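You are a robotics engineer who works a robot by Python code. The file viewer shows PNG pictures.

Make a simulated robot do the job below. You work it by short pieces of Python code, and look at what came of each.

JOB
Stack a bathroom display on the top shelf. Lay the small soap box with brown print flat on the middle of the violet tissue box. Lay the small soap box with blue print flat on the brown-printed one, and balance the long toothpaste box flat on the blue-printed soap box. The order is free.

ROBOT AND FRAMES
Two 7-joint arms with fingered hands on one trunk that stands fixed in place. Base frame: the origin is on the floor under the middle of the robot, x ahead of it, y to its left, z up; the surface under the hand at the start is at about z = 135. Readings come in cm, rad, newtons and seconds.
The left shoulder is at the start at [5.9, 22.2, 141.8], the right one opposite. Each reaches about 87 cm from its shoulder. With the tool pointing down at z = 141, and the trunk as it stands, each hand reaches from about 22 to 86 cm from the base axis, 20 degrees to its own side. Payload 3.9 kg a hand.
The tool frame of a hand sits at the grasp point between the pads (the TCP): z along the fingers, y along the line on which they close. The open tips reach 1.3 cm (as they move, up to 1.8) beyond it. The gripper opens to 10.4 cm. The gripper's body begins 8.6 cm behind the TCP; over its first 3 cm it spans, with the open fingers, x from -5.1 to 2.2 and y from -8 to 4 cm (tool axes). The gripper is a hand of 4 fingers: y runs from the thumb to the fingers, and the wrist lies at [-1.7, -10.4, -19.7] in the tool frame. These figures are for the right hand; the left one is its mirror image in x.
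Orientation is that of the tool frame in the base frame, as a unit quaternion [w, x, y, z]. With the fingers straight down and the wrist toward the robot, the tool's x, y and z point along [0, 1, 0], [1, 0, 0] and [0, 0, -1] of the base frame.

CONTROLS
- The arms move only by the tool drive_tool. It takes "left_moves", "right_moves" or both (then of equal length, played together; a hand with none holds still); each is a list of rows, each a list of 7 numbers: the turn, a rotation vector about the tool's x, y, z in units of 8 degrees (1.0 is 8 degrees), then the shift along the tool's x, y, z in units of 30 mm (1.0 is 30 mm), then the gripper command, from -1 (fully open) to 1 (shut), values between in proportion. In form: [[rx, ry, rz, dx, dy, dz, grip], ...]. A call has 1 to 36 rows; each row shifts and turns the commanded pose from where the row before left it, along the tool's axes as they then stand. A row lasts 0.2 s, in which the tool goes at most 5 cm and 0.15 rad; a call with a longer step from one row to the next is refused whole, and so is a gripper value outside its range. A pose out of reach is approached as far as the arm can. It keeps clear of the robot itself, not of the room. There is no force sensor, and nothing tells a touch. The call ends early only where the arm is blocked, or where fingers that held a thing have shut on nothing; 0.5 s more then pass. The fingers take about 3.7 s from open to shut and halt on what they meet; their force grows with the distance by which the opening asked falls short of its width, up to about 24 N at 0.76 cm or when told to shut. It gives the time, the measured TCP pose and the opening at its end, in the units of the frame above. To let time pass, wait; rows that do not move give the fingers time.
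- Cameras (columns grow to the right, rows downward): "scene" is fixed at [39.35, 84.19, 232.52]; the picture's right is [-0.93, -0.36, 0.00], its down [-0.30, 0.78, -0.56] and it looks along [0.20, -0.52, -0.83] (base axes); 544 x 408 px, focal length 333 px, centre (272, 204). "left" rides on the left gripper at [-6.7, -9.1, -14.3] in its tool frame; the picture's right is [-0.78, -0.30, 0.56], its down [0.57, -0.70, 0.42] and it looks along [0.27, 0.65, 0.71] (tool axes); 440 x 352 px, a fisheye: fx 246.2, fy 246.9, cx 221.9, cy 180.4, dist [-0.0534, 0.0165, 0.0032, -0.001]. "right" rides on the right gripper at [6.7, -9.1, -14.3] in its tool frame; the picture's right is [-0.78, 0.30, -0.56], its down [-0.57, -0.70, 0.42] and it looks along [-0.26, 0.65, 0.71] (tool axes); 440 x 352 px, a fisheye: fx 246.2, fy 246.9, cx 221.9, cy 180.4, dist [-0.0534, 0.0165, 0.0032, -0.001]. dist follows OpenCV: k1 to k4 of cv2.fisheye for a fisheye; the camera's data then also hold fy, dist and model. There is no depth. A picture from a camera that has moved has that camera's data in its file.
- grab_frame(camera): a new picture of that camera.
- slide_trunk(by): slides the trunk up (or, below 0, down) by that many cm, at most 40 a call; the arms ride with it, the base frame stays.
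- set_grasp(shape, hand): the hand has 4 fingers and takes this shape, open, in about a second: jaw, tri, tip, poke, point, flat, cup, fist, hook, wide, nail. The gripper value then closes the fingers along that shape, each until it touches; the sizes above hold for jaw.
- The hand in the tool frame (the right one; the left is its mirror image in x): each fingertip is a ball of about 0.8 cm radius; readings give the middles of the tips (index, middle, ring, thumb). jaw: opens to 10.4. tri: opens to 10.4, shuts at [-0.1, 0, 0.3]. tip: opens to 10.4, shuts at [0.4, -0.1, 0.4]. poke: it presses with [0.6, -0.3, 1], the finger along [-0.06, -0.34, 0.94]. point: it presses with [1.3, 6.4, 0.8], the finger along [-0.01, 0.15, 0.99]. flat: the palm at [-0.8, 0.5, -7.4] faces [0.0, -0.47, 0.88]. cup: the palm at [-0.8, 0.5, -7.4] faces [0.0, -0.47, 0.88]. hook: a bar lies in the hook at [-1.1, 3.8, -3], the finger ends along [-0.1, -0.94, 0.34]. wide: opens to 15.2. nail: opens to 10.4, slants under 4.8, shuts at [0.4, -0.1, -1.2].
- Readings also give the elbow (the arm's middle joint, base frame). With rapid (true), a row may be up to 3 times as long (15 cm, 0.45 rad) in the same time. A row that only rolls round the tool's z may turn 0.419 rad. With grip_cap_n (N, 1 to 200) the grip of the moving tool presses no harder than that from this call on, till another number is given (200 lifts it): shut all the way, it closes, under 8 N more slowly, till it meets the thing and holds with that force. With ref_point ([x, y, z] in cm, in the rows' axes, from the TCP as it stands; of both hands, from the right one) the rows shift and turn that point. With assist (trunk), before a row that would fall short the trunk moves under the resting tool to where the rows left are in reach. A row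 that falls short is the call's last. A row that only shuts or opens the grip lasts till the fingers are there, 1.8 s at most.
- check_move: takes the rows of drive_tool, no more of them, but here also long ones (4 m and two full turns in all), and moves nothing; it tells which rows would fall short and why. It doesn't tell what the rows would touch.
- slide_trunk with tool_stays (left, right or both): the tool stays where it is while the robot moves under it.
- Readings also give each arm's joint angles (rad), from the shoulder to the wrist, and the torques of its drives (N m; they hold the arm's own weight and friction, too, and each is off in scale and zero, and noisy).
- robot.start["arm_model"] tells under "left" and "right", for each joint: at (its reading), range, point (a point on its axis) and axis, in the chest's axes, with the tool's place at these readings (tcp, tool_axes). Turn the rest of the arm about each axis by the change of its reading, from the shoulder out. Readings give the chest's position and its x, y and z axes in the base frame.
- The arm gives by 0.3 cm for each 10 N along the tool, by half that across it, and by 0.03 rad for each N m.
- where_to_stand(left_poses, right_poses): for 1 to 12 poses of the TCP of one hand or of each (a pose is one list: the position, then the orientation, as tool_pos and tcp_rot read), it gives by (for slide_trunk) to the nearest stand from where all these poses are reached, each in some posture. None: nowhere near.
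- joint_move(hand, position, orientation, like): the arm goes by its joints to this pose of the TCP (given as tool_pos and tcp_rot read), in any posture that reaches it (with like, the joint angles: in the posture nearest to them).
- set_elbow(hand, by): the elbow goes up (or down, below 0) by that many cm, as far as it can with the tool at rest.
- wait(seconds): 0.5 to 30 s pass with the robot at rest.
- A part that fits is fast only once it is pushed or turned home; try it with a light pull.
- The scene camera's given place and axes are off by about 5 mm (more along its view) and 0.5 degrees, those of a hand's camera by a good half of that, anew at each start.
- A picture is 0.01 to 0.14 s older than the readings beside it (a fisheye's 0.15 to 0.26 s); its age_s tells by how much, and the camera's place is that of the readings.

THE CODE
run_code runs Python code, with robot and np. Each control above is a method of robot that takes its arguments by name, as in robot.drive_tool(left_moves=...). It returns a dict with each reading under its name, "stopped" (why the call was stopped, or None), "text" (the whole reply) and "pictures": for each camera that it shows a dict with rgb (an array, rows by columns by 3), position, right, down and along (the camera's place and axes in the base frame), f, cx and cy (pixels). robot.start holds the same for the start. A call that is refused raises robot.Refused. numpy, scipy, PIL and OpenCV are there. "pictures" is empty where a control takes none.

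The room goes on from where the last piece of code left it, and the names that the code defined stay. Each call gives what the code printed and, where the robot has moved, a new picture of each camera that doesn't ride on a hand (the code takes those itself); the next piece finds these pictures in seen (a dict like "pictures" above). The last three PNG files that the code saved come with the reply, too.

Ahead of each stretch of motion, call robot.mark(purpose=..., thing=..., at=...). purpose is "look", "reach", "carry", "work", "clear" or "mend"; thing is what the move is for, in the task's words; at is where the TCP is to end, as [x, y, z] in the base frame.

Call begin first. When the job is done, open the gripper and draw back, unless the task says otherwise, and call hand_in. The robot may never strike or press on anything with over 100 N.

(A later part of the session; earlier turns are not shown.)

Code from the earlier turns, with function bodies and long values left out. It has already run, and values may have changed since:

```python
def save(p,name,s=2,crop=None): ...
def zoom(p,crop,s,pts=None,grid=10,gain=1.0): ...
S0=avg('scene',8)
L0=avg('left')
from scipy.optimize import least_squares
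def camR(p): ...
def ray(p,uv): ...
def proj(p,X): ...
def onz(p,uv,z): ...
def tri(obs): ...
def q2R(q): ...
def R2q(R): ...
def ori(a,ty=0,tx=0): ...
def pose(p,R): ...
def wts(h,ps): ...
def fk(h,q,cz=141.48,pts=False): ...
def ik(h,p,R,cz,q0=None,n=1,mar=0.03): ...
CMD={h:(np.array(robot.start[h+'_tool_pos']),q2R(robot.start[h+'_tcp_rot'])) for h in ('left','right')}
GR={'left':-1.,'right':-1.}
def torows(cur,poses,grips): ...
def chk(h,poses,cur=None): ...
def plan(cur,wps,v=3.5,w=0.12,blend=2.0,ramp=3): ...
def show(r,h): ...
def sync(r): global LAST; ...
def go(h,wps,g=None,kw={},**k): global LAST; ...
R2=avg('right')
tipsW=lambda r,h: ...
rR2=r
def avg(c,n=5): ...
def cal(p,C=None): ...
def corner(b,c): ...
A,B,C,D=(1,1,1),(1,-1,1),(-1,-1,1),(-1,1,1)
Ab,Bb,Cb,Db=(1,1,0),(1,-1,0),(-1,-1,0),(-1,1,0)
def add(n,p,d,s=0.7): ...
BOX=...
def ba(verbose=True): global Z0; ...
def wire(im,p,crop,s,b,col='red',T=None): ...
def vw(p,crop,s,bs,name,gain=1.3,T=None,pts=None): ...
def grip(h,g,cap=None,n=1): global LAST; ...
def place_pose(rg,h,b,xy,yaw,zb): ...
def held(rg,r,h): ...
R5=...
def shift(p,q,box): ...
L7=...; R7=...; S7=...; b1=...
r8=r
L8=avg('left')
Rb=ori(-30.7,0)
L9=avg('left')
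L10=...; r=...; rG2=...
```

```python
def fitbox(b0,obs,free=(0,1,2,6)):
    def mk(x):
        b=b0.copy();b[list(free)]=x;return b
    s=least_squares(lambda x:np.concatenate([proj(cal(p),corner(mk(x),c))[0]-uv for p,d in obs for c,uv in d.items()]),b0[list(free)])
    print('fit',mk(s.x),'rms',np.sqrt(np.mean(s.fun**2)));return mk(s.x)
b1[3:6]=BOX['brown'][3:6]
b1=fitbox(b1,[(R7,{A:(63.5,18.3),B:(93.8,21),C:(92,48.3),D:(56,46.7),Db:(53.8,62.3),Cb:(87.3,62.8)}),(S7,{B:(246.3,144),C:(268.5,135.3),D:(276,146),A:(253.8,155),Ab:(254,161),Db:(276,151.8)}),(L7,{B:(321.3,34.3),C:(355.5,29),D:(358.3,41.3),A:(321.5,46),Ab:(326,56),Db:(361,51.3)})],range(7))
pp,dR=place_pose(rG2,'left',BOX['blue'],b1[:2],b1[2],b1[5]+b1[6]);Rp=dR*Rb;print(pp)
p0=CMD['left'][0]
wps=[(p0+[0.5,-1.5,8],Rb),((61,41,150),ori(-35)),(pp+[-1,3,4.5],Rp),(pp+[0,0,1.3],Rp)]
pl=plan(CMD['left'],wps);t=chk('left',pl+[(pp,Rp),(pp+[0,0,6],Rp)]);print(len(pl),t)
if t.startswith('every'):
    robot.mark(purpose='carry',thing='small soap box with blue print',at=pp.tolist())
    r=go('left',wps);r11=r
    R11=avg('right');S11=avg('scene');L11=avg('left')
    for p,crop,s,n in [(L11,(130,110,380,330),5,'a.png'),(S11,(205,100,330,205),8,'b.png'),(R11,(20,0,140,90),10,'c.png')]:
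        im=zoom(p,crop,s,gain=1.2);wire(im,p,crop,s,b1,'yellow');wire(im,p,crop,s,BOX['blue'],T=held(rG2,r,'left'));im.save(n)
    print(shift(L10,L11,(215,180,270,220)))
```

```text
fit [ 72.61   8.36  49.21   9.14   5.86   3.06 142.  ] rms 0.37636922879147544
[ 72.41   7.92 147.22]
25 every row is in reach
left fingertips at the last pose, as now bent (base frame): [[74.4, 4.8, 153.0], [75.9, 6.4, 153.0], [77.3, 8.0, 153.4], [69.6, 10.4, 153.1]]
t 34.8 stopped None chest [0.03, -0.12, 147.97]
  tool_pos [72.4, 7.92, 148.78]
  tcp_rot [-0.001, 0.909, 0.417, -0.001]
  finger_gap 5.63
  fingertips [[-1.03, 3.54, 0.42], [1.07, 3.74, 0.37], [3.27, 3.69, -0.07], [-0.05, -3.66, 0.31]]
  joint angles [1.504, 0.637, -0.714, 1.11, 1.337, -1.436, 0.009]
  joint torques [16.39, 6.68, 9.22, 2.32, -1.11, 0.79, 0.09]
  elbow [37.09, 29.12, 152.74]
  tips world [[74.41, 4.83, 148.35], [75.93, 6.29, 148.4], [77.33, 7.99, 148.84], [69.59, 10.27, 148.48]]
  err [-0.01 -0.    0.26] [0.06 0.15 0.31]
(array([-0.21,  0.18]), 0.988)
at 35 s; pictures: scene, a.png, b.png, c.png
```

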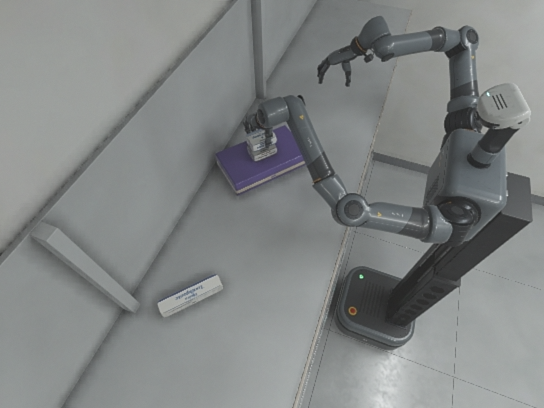

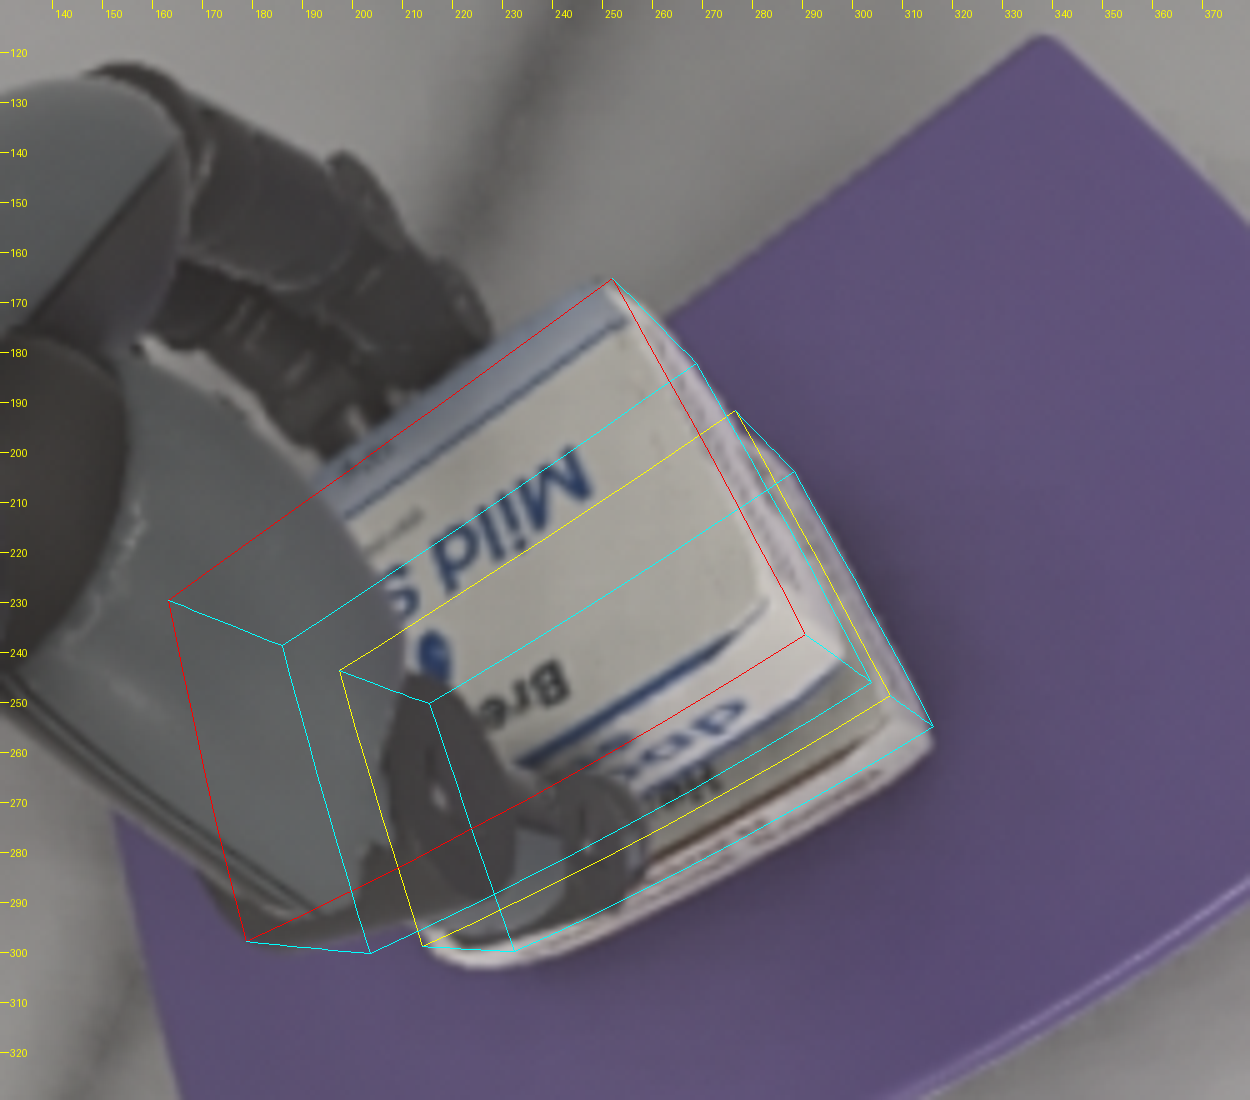

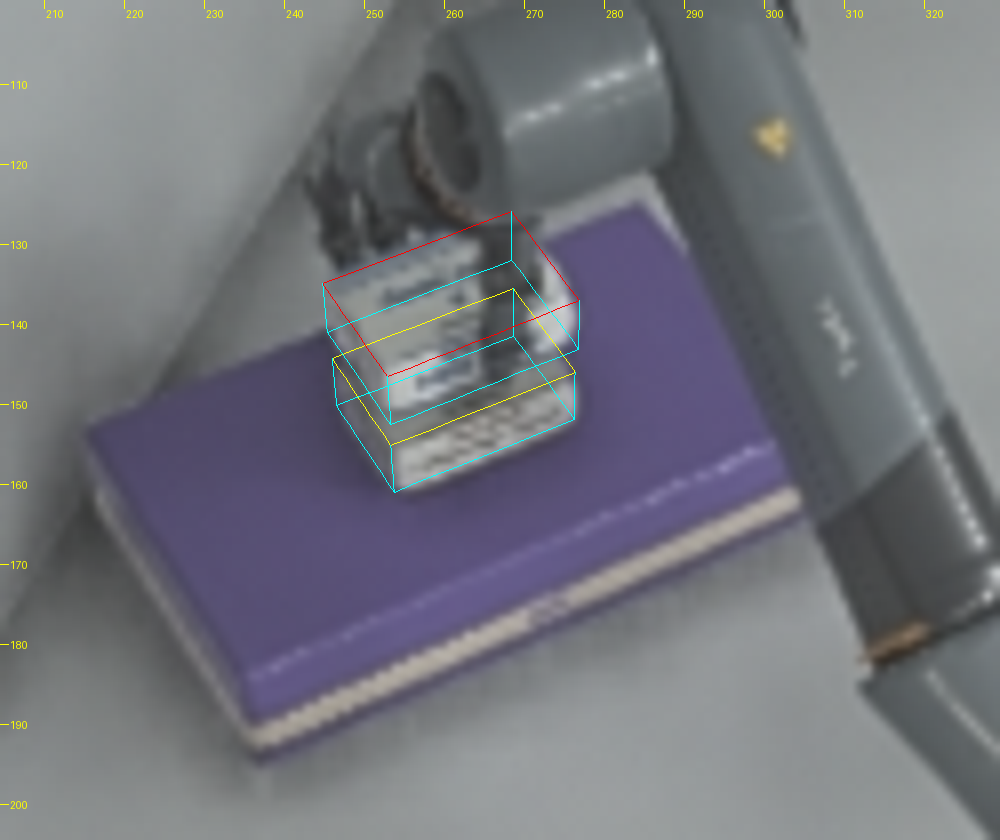

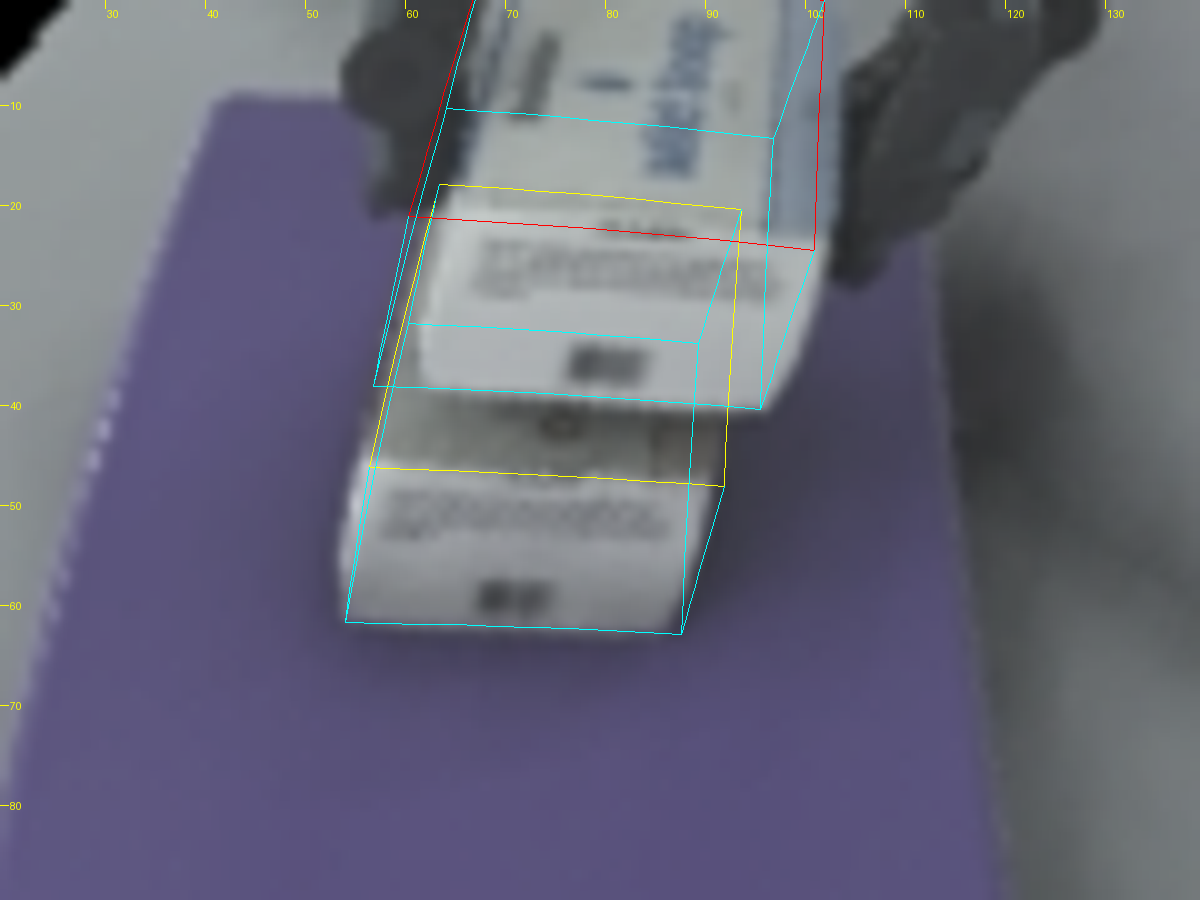

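```python
tgt=pp+[-0.33,0.28,-0.25]
robot.mark(purpose='carry',thing='small soap box with blue print',at=tgt.tolist())
r=go('left',[(tgt+[0,0,0.6],Rp),(tgt,Rp)],v=0.6,ramp=2,blend=0.2);r12=r
R12=avg('right');L12=avg('left')
print(shift(L11,L12,(215,180,270,220)))
zoom(R12,(20,0,140,90),10,gain=1.2).save('a.png');zoom(L12,(170,130,350,320),5,gain=1.2).save('b.png')
```

```text
t 36.2 stopped None chest [-0.07, -0.04, 147.9]
  tool_pos [72.23, 8.29, 147.5]
  tcp_rot [-0.001, 0.909, 0.417, 0.0]
  finger_gap 5.62
  fingertips [[-1.03, 3.54, 0.42], [1.07, 3.74, 0.37], [3.27, 3.69, -0.07], [-0.13, -3.73, 0.28]]
  joint angles [1.461, 0.656, -0.71, 1.168, 1.328, -1.424, 0.023]
  joint torques [14.44, 5.07, 7.54, 1.89, -0.68, 0.33, 0.07]
  elbow [37.03, 29.93, 151.44]
  tips world [[74.24, 5.2, 147.07], [75.76, 6.66, 147.12], [77.16, 8.36, 147.57], [69.32, 10.62, 147.23]]
  err [0.15 0.09 0.53] [0.1  0.05 0.31]
(array([ 0.14, -0.22]), 0.996)
at 36 s; pictures: scene, a.png, b.png
```

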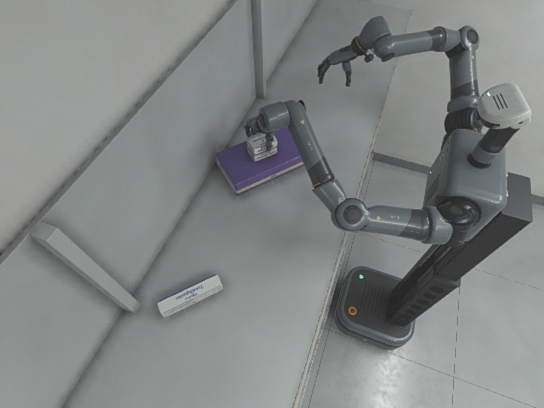

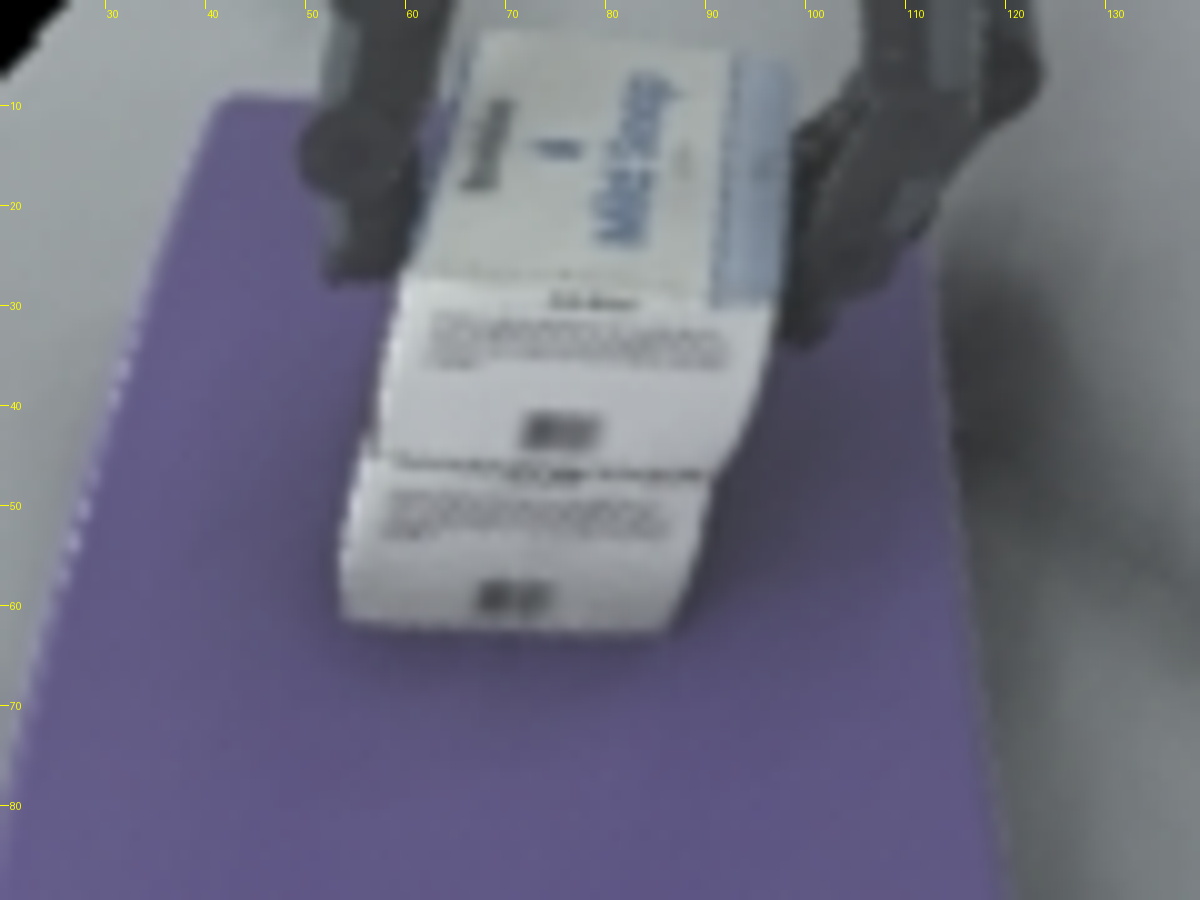

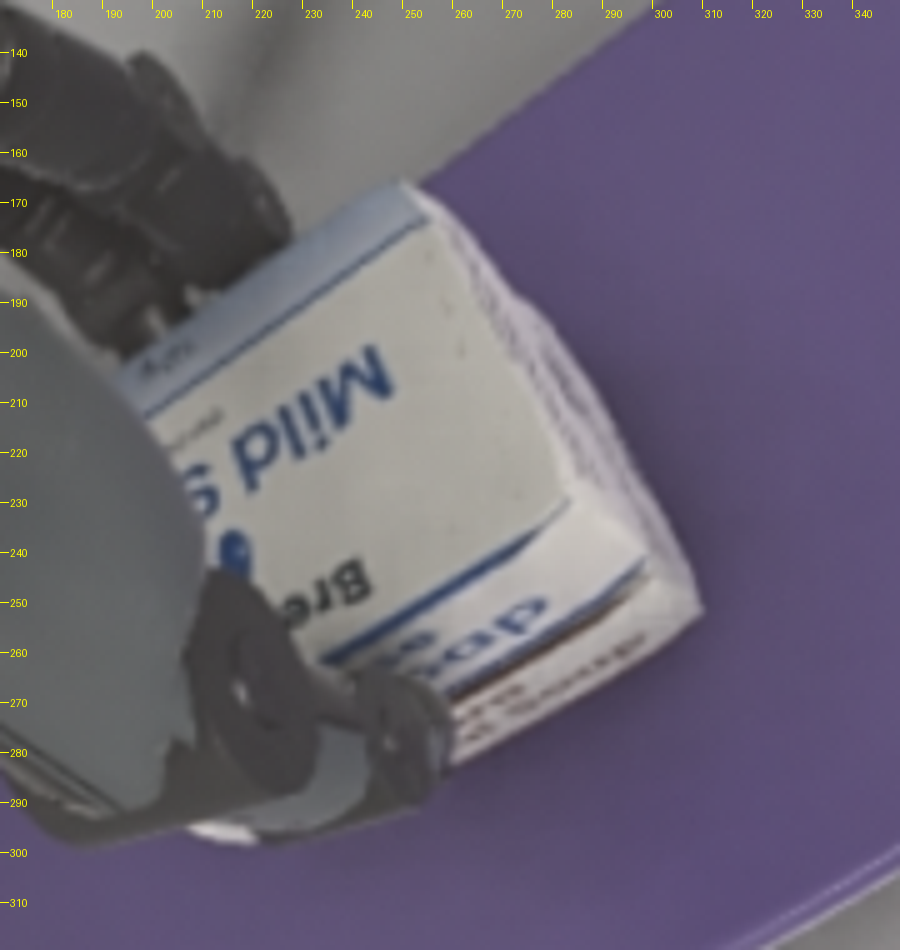

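```python
robot.mark(purpose='clear',thing='small soap box with blue print',at=(tgt+[0,0,7]).tolist())
r=grip('left',-0.6)
R13=avg('right');print(shift(R12,R13,(62,8,95,45)))
tt=BOX['tooth'];u=np.array([np.cos(np.radians(tt[2])),np.sin(np.radians(tt[2])),0]);tp=np.r_[tt[:2],137.1]-0.2*u
p0=CMD['left'][0]
for t in (28,32,35,38,42):
    Rt=ori(tt[2]-90,t)
    print(t,ik('left',tp,Rt,148,q0=[1.2,1,-.3,.8,1.2,-1.1,-1.2]),chk('left',[(p0+[0,0,7],Rp),((70,35,152),ori(-41,t*.65)),(tp+[-2,-2,7],Rt),(tp,Rt),(tp+[-1,-2,8],Rt),((70,35,154),Rt),(p0+[0,0,8],Rt),(p0+[0,0,3.5],Rt)]).split('\n')[0])
```

```text
t 37.6 stopped None chest [-0.02, -0.02, 147.9]
  tool_pos [71.96, 8.14, 147.18]
  tcp_rot [0.0, 0.909, 0.417, -0.001]
  finger_gap 8.36
  fingertips [[-1.04, 4.91, 0.42], [1.08, 4.86, 0.42], [3.39, 4.96, 0.09], [-0.1, -5.15, 0.31]]
  joint angles [1.457, 0.658, -0.71, 1.171, 1.328, -1.422, 0.024]
  joint torques [16.3, 5.95, 8.79, 2.05, -1.0, 0.63, 0.06]
  elbow [36.59, 30.16, 151.14]
  tips world [[75.0, 4.15, 146.76], [76.35, 5.79, 146.75], [77.93, 7.47, 147.08], [67.99, 11.42, 146.87]]
  err [-0.12 -0.06  0.21] [-0.05  0.1   0.31]
(array([-0.25, -0.24]), 0.983)
28 (np.float64(2.051073593142223), array([ 1.33,  1.06, -0.7 ,  0.36,  1.6 , -1.14, -1.41])) left hand would fall short: row 4, 5 (row 4: the arm is stretched; short by 6.7 cm and 0.0 rad; another posture of the arm reaches the last pose; with assist the robot looks for a place from which the rows are in reach)
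32 (np.float64(0.8034016643537825), array([ 1.33,  1.06, -0.71,  0.36,  1.6 , -1.08, -1.45])) left hand would fall short: row 4 (row 4: the arm is stretched; short by 1.7 cm and 0.0 rad; another posture of the arm reaches the last pose; with assist the robot looks for a place from which the rows are in reach)
35 (np.float64(0.00014668940256454296), array([ 1.23,  1.02, -0.35,  0.44,  1.28, -1.09, -1.45])) every row is in reach
38 (np.float64(6.329405322520331e-06), array([ 1.05,  1.06, -0.27,  0.69,  1.24, -1.06, -1.35])) every row is in reach
42 (np.float64(1.1384566323820402e-05), array([ 0.93,  1.09, -0.24,  0.85,  1.22, -1.  , -1.29])) every row is in reach
at 38 s; pictures: scene
```

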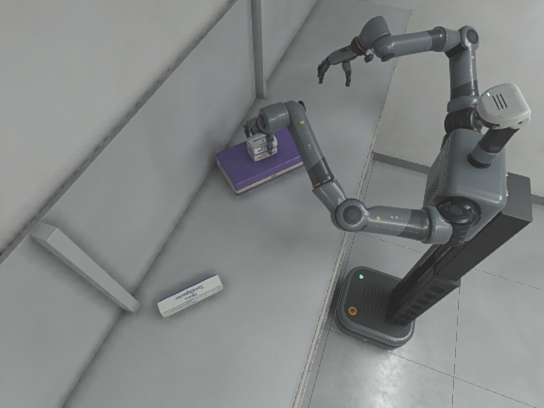

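```python
Rt=ori(tt[2]-90,39)
wps=[(p0+[0,0,7.5],Rp),((69.5,35,153),ori(-41,24)),(tp+[-3.5,-5,10],Rt),(tp+[-1.8,-2.0,6],Rt)]
pl=plan(CMD['left'],wps);t=chk('left',pl+[(tp,Rt),(tp+[-1,-2,8],Rt),((70,35,154),Rt),(p0+[0,0,8],Rt),(p0+[0,0,3.5],Rt)]);print(len(pl),t);print(np.array([x[0] for x in pl[:6]]))
if t.startswith('every'):
    robot.mark(purpose='reach',thing='long toothpaste box',at=tp.tolist())
    r=go('left',wps)
    if not r['stopped']:
        r=robot.set_grasp(shape='tri',hand='left');GR['left']=-1;show(r,'left');r14=r
    R14=avg('right');S14=avg('scene');L14=avg('left')
    vw(L14,(0,0,440,352),3,[tt],'a.png',pts=tipsW(r,'left'));zoom(R14,(20,0,140,90),10,gain=1.2).save('b.png');zoom(S14,(235,120,290,170),18,gain=1.2).save('c.png')
```

```text
22 every row is in reach
left fingertips at the last pose, as now bent (base frame): [[75.3, 4.5, 149.7], [76.5, 5.8, 151.1], [77.5, 7.0, 152.7], [68.3, 11.7, 150.4]]
[[ 72.08   8.2  147.63]
 [ 72.08   8.21 149.4 ]
 [ 72.07   8.34 152.13]
 [ 71.94   9.69 154.03]
 [ 71.65  12.65 154.21]
 [ 71.34  15.94 154.04]]
t 42.5 stopped None chest [-0.05, 0.01, 147.96]
  tool_pos [70.9, 61.3, 143.48]
  tcp_rot [-0.138, 0.86, 0.387, 0.302]
  finger_gap 8.37
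  fingertips [[-1.04, 4.91, 0.42], [1.08, 4.86, 0.42], [3.39, 4.96, 0.09], [-0.1, -5.15, 0.31]]
  joint angles [1.025, 1.271, -0.478, 0.977, 1.422, -1.058, -1.127]
  joint torques [12.22, 11.94, 8.26, 2.56, -0.9, 0.83, 0.18]
  elbow [25.18, 46.27, 149.18]
  tips world [[74.21, 57.64, 142.48], [75.27, 58.91, 143.81], [76.41, 60.03, 145.52], [67.12, 64.8, 143.19]]
  err [ 0.03 -0.03  0.38] [-0.02  0.29 -0.02]
t 43.4 stopped None chest [-0.03, 0.01, 147.96]
  tool_pos [70.9, 61.31, 143.49]
  tcp_rot [-0.138, 0.86, 0.387, 0.302]
  finger_gap 9.62
  fingertips [[-1.14, 5.85, 0.36], [1.06, 6.05, 0.31], [3.0, -0.71, -4.97], [0.0, -5.89, 0.08]]
  joint angles [1.025, 1.272, -0.478, 0.981, 1.422, -1.058, -1.126]
  joint torques [12.55, 11.72, 8.32, 2.46, -0.82, 0.71, 0.09]
  elbow [24.93, 45.98, 149.31]
  tips world [[74.84, 56.94, 142.47], [76.11, 58.07, 143.89], [69.87, 61.19, 149.25], [66.52, 65.25, 143.45]]
  err [ 0.03 -0.02  0.39] [-0.02  0.29 -0.02]
at 44 s; pictures: scene, a.png, b.png, c.png
```

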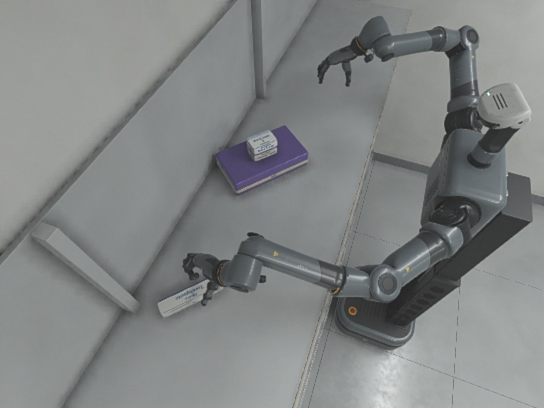

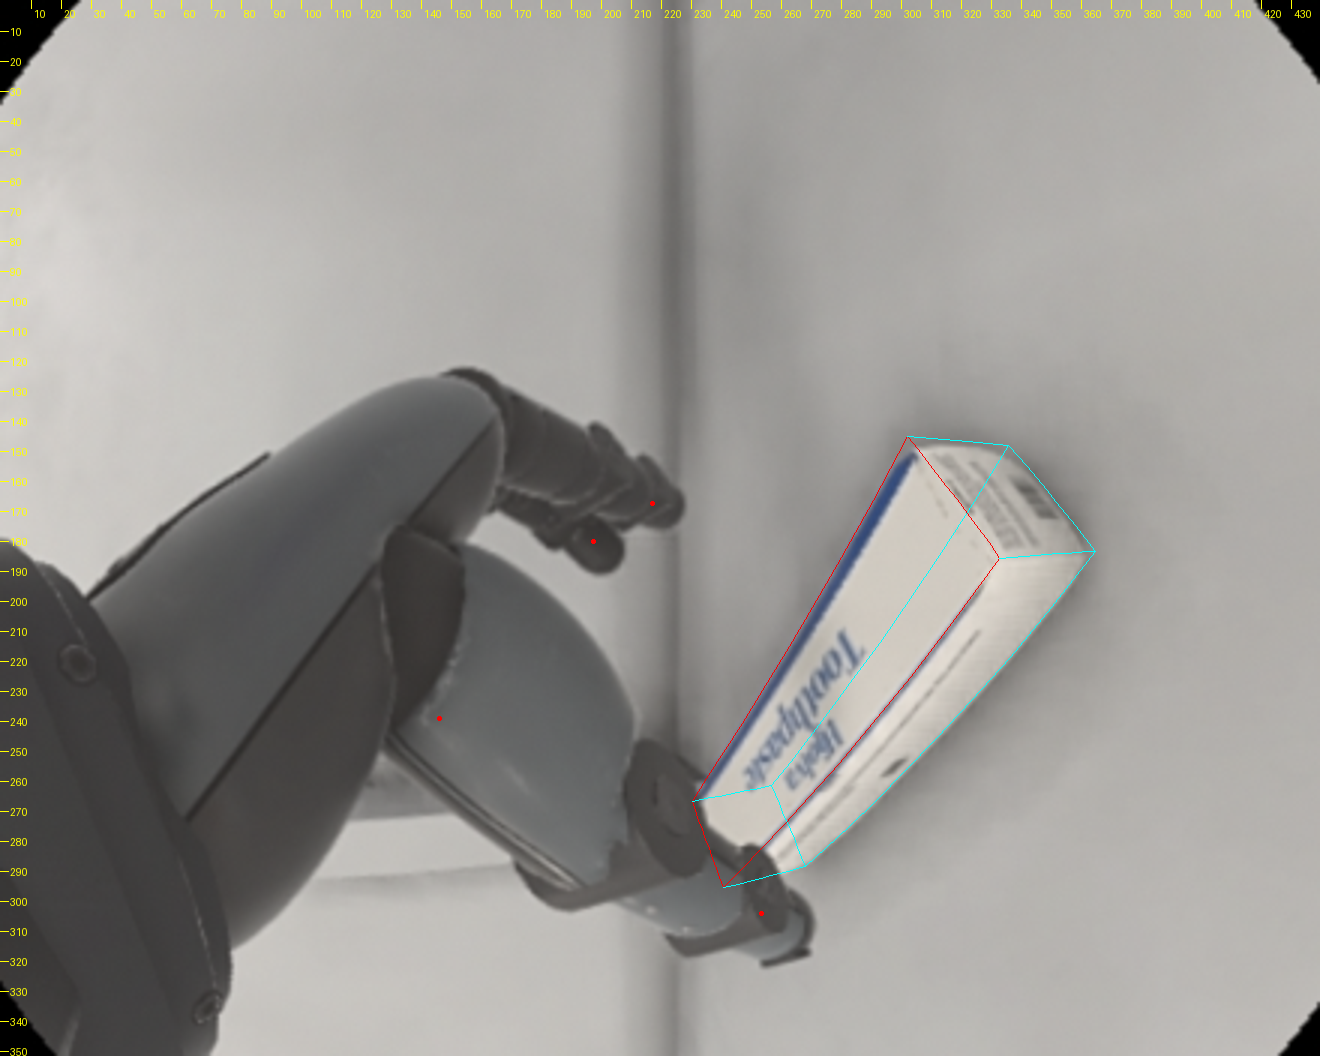

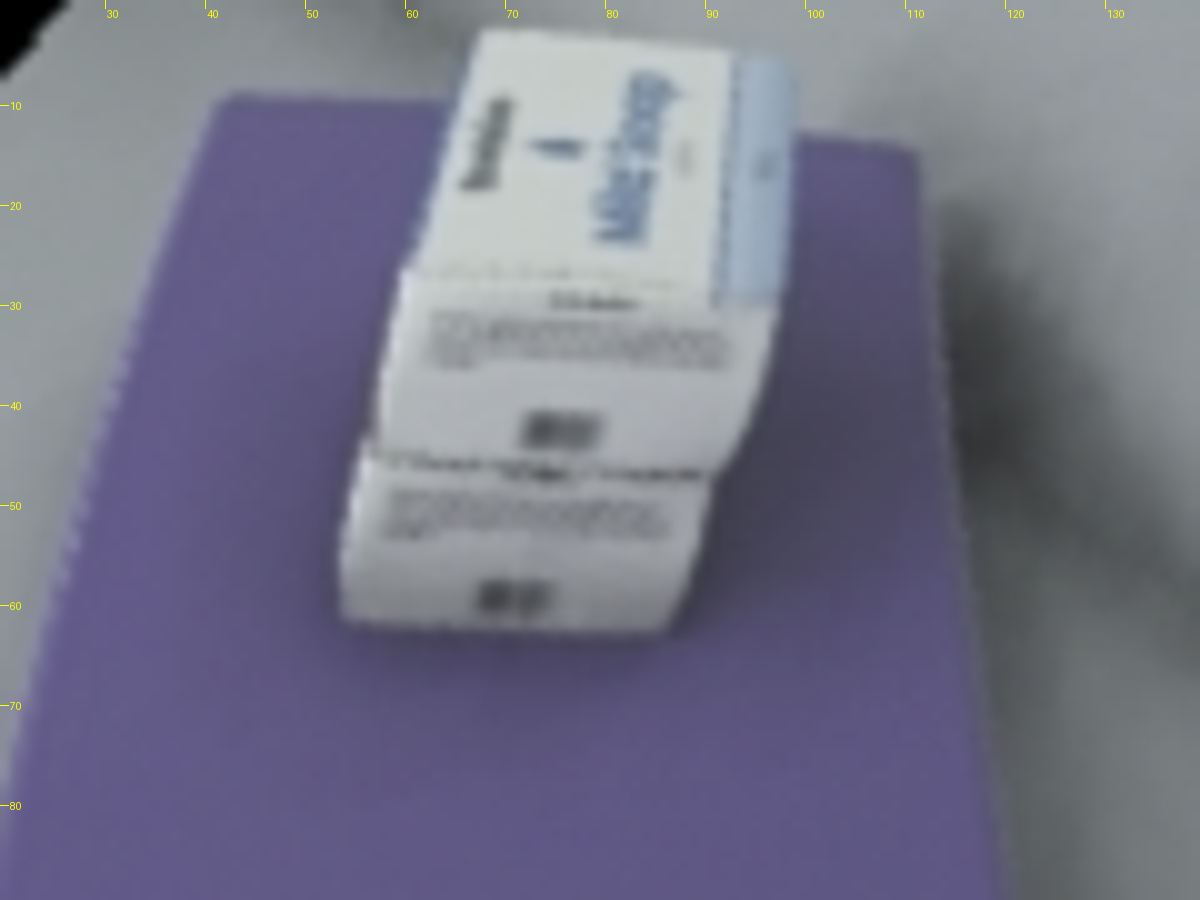

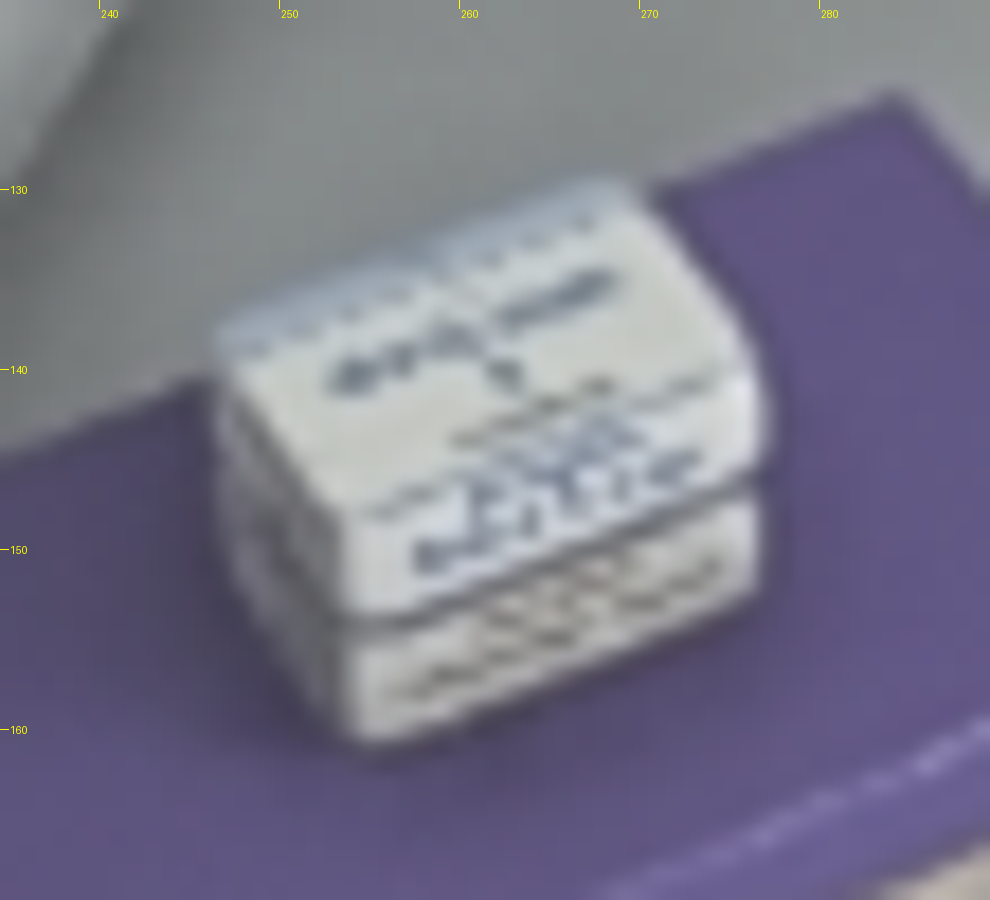

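```python
b2=np.r_[b1[:3],9.2,6,3.2,145.2]
b2=fitbox(b2,[(R14,{A:(66,2),B:(99.3,4.8),C:(98,30),D:(59.3,27),Db:(56.5,45),Cb:(92.3,47.2)}),(S14,{B:(245.7,137.3),C:(268.5,128.2),D:(276.8,139.3),A:(253.2,148.8),Ab:(253.5,154.8),Db:(276.7,145.6)})],range(7))
tg=tp+[0.05,0.05,-0.3]
robot.mark(purpose='reach',thing='long toothpaste box',at=tg.tolist())
r=go('left',[(tg,Rt)],g=-0.45,v=1.5,ramp=2)
L15=avg('left');vw(L15,(150,60,380,320),4,[tt],'a.png',pts=tipsW(r,'left'),gain=1.1)
if not r['stopped'] and np.linalg.norm(np.array(r['left_tool_pos'])-tp)<0.5:
    r=grip('left',1,cap=13)
    rG3=r;L16=avg('left');vw(L16,(150,60,380,320),4,[tt],'b.png',pts=tipsW(r,'left'),gain=1.1)
    S16=avg('scene');vw(S16,(145,250,245,330),10,[tt],'c.png',pts=tipsW(r,'left'),gain=1.1)
```

```text
fit [ 72.57   8.35  49.71   9.02   6.02   3.22 145.3 ] rms 0.2557847643666545
t 46.2 stopped None chest [-0.02, 0.0, 147.96]
  tool_pos [72.59, 63.36, 137.13]
  tcp_rot [-0.138, 0.86, 0.387, 0.302]
  finger_gap 7.46
  fingertips [[-1.14, 4.57, 0.41], [1.07, 4.46, 0.42], [3.04, -0.64, -5.38], [0.0, -4.64, 0.34]]
  joint angles [1.049, 1.15, -0.487, 0.752, 1.429, -0.979, -1.3]
  joint torques [13.0, 11.96, 6.65, 3.03, -0.78, 0.73, 0.17]
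  elbow [27.52, 44.13, 147.99]
  tips world [[75.59, 59.86, 136.08], [76.66, 61.23, 137.46], [71.46, 63.02, 143.23], [69.25, 66.59, 136.88]]
  err [-0.13 -0.02  0.33] [-0.02  0.29 -0.02]
t 48.5 stopped None chest [-0.01, 0.01, 147.96]
  tool_pos [72.56, 63.41, 137.1]
  tcp_rot [-0.138, 0.86, 0.387, 0.302]
  finger_gap 3.66
  fingertips [[-0.89, 2.57, 0.42], [1.15, 2.59, 0.42], [3.0, -0.67, -6.02], [-0.05, -2.68, 0.26]]
  joint angles [1.049, 1.15, -0.487, 0.754, 1.429, -0.979, -1.299]
  joint torques [13.93, 11.44, 6.93, 2.87, -0.71, 0.81, 0.11]
  elbow [27.53, 44.31, 147.71]
  tips world [[74.2, 61.39, 136.21], [75.27, 62.56, 137.48], [71.13, 62.76, 143.67], [70.63, 65.28, 136.88]]
  err [-0.16  0.03  0.3 ] [-0.02  0.29 -0.02]
at 48 s; pictures: scene, a.png, b.png, c.png
```

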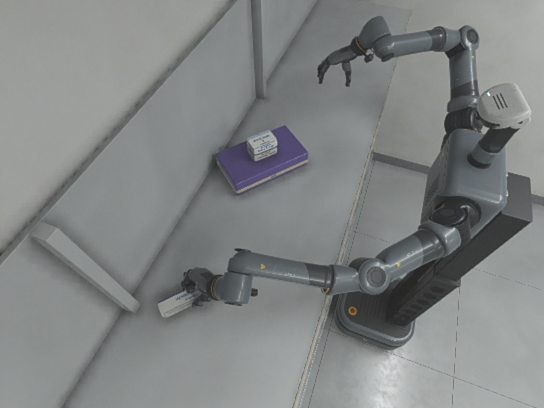

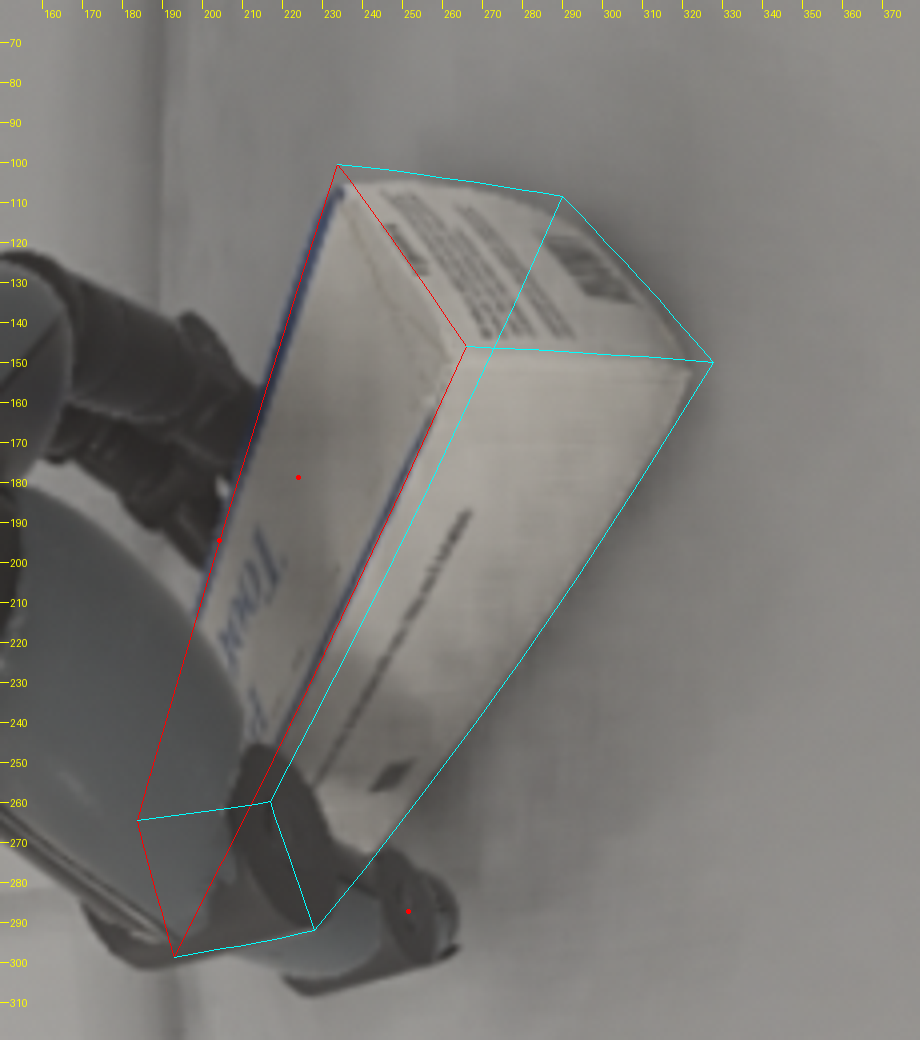

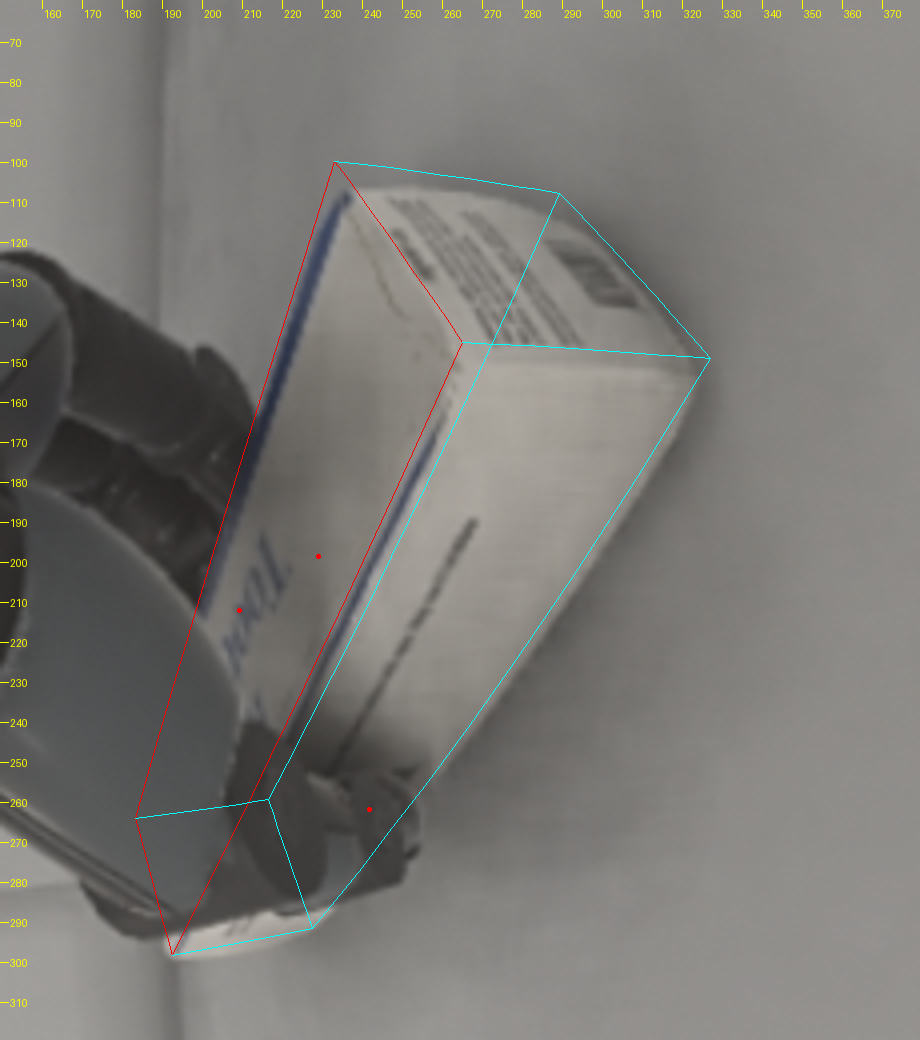

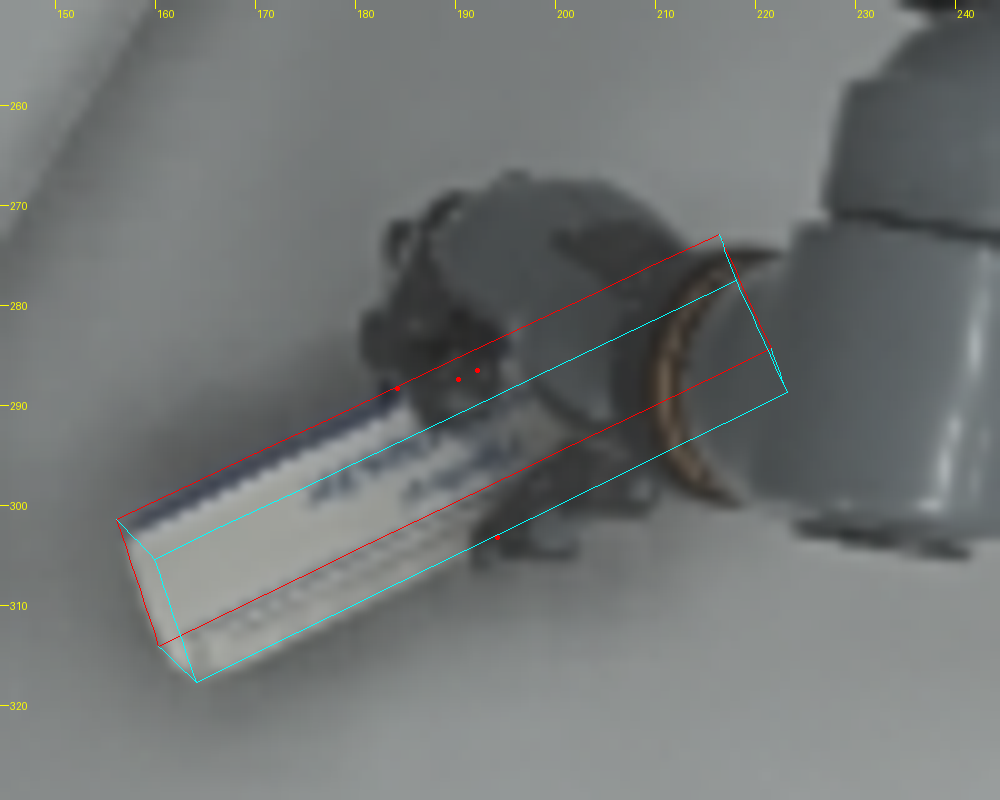

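```python
th=tt.copy();th[:2]=[72.67,63.63]
pp,dR=place_pose(rG3,'left',th,b2[:2],b2[2],b2[5]+b2[6]);Rp=dR*Rt;print(pp)
p0=CMD['left'][0]
wps=[(p0+[-1.2,-2,8],Rt),((69.5,38,154),Rp),(pp+[-0.5,2.5,4.3],Rp),(pp+[0,0,1.3],Rp)]
pl=plan(CMD['left'],wps,v=3,ramp=4);t=chk('left',pl+[(pp,Rp),(pp+[-1,-1,7],Rp)]);print(len(pl),t)
if t.startswith('every'):
    robot.mark(purpose='carry',thing='long toothpaste box',at=pp.tolist())
    r=go('left',wps,v=3,ramp=4);r17=r
    R17=avg('right');S17=avg('scene');L17=avg('left')
    for p,crop,s,n in [(L17,(150,70,400,330),4,'a.png'),(S17,(215,90,320,180),10,'b.png'),(R17,(20,0,140,90),10,'c.png')]:
        im=zoom(p,crop,s,gain=1.2);wire(im,p,crop,s,b2,'yellow');wire(im,p,crop,s,th,T=held(rG3,r,'left'));im.save(n)
    print(shift(L16,L17,(250,112,300,148)))
```

```text
[ 72.46   8.12 150.72]
26 every row is in reach
left fingertips at the last pose, as now bent (base frame): [[73.0, 5.2, 157.1], [74.1, 6.3, 158.3], [69.9, 6.5, 164.5], [69.4, 9.0, 157.7]]
t 54.8 stopped None chest [0.02, -0.11, 147.92]
  tool_pos [72.29, 8.25, 152.12]
  tcp_rot [-0.142, 0.855, 0.396, 0.303]
  finger_gap 3.62
  fingertips [[-0.89, 2.57, 0.42], [1.08, 2.51, 0.43], [2.99, -0.43, -6.43], [0.0, -2.75, 0.3]]
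  joint angles [1.503, 0.682, -0.901, 1.47, 0.812, -1.459, 0.049]
  joint torques [15.23, 6.16, 11.23, 1.01, -2.07, 0.46, 0.11]
  elbow [36.97, 29.79, 152.35]
  tips world [[73.97, 6.27, 151.23], [74.92, 7.47, 152.46], [70.86, 7.19, 159.0], [70.31, 10.17, 151.9]]
  err [-0.17  0.13  0.1 ] [0.18 0.06 0.05]
(array([-2.14, -1.12]), 0.808)
at 55 s; pictures: scene, a.png, b.png, c.png
```

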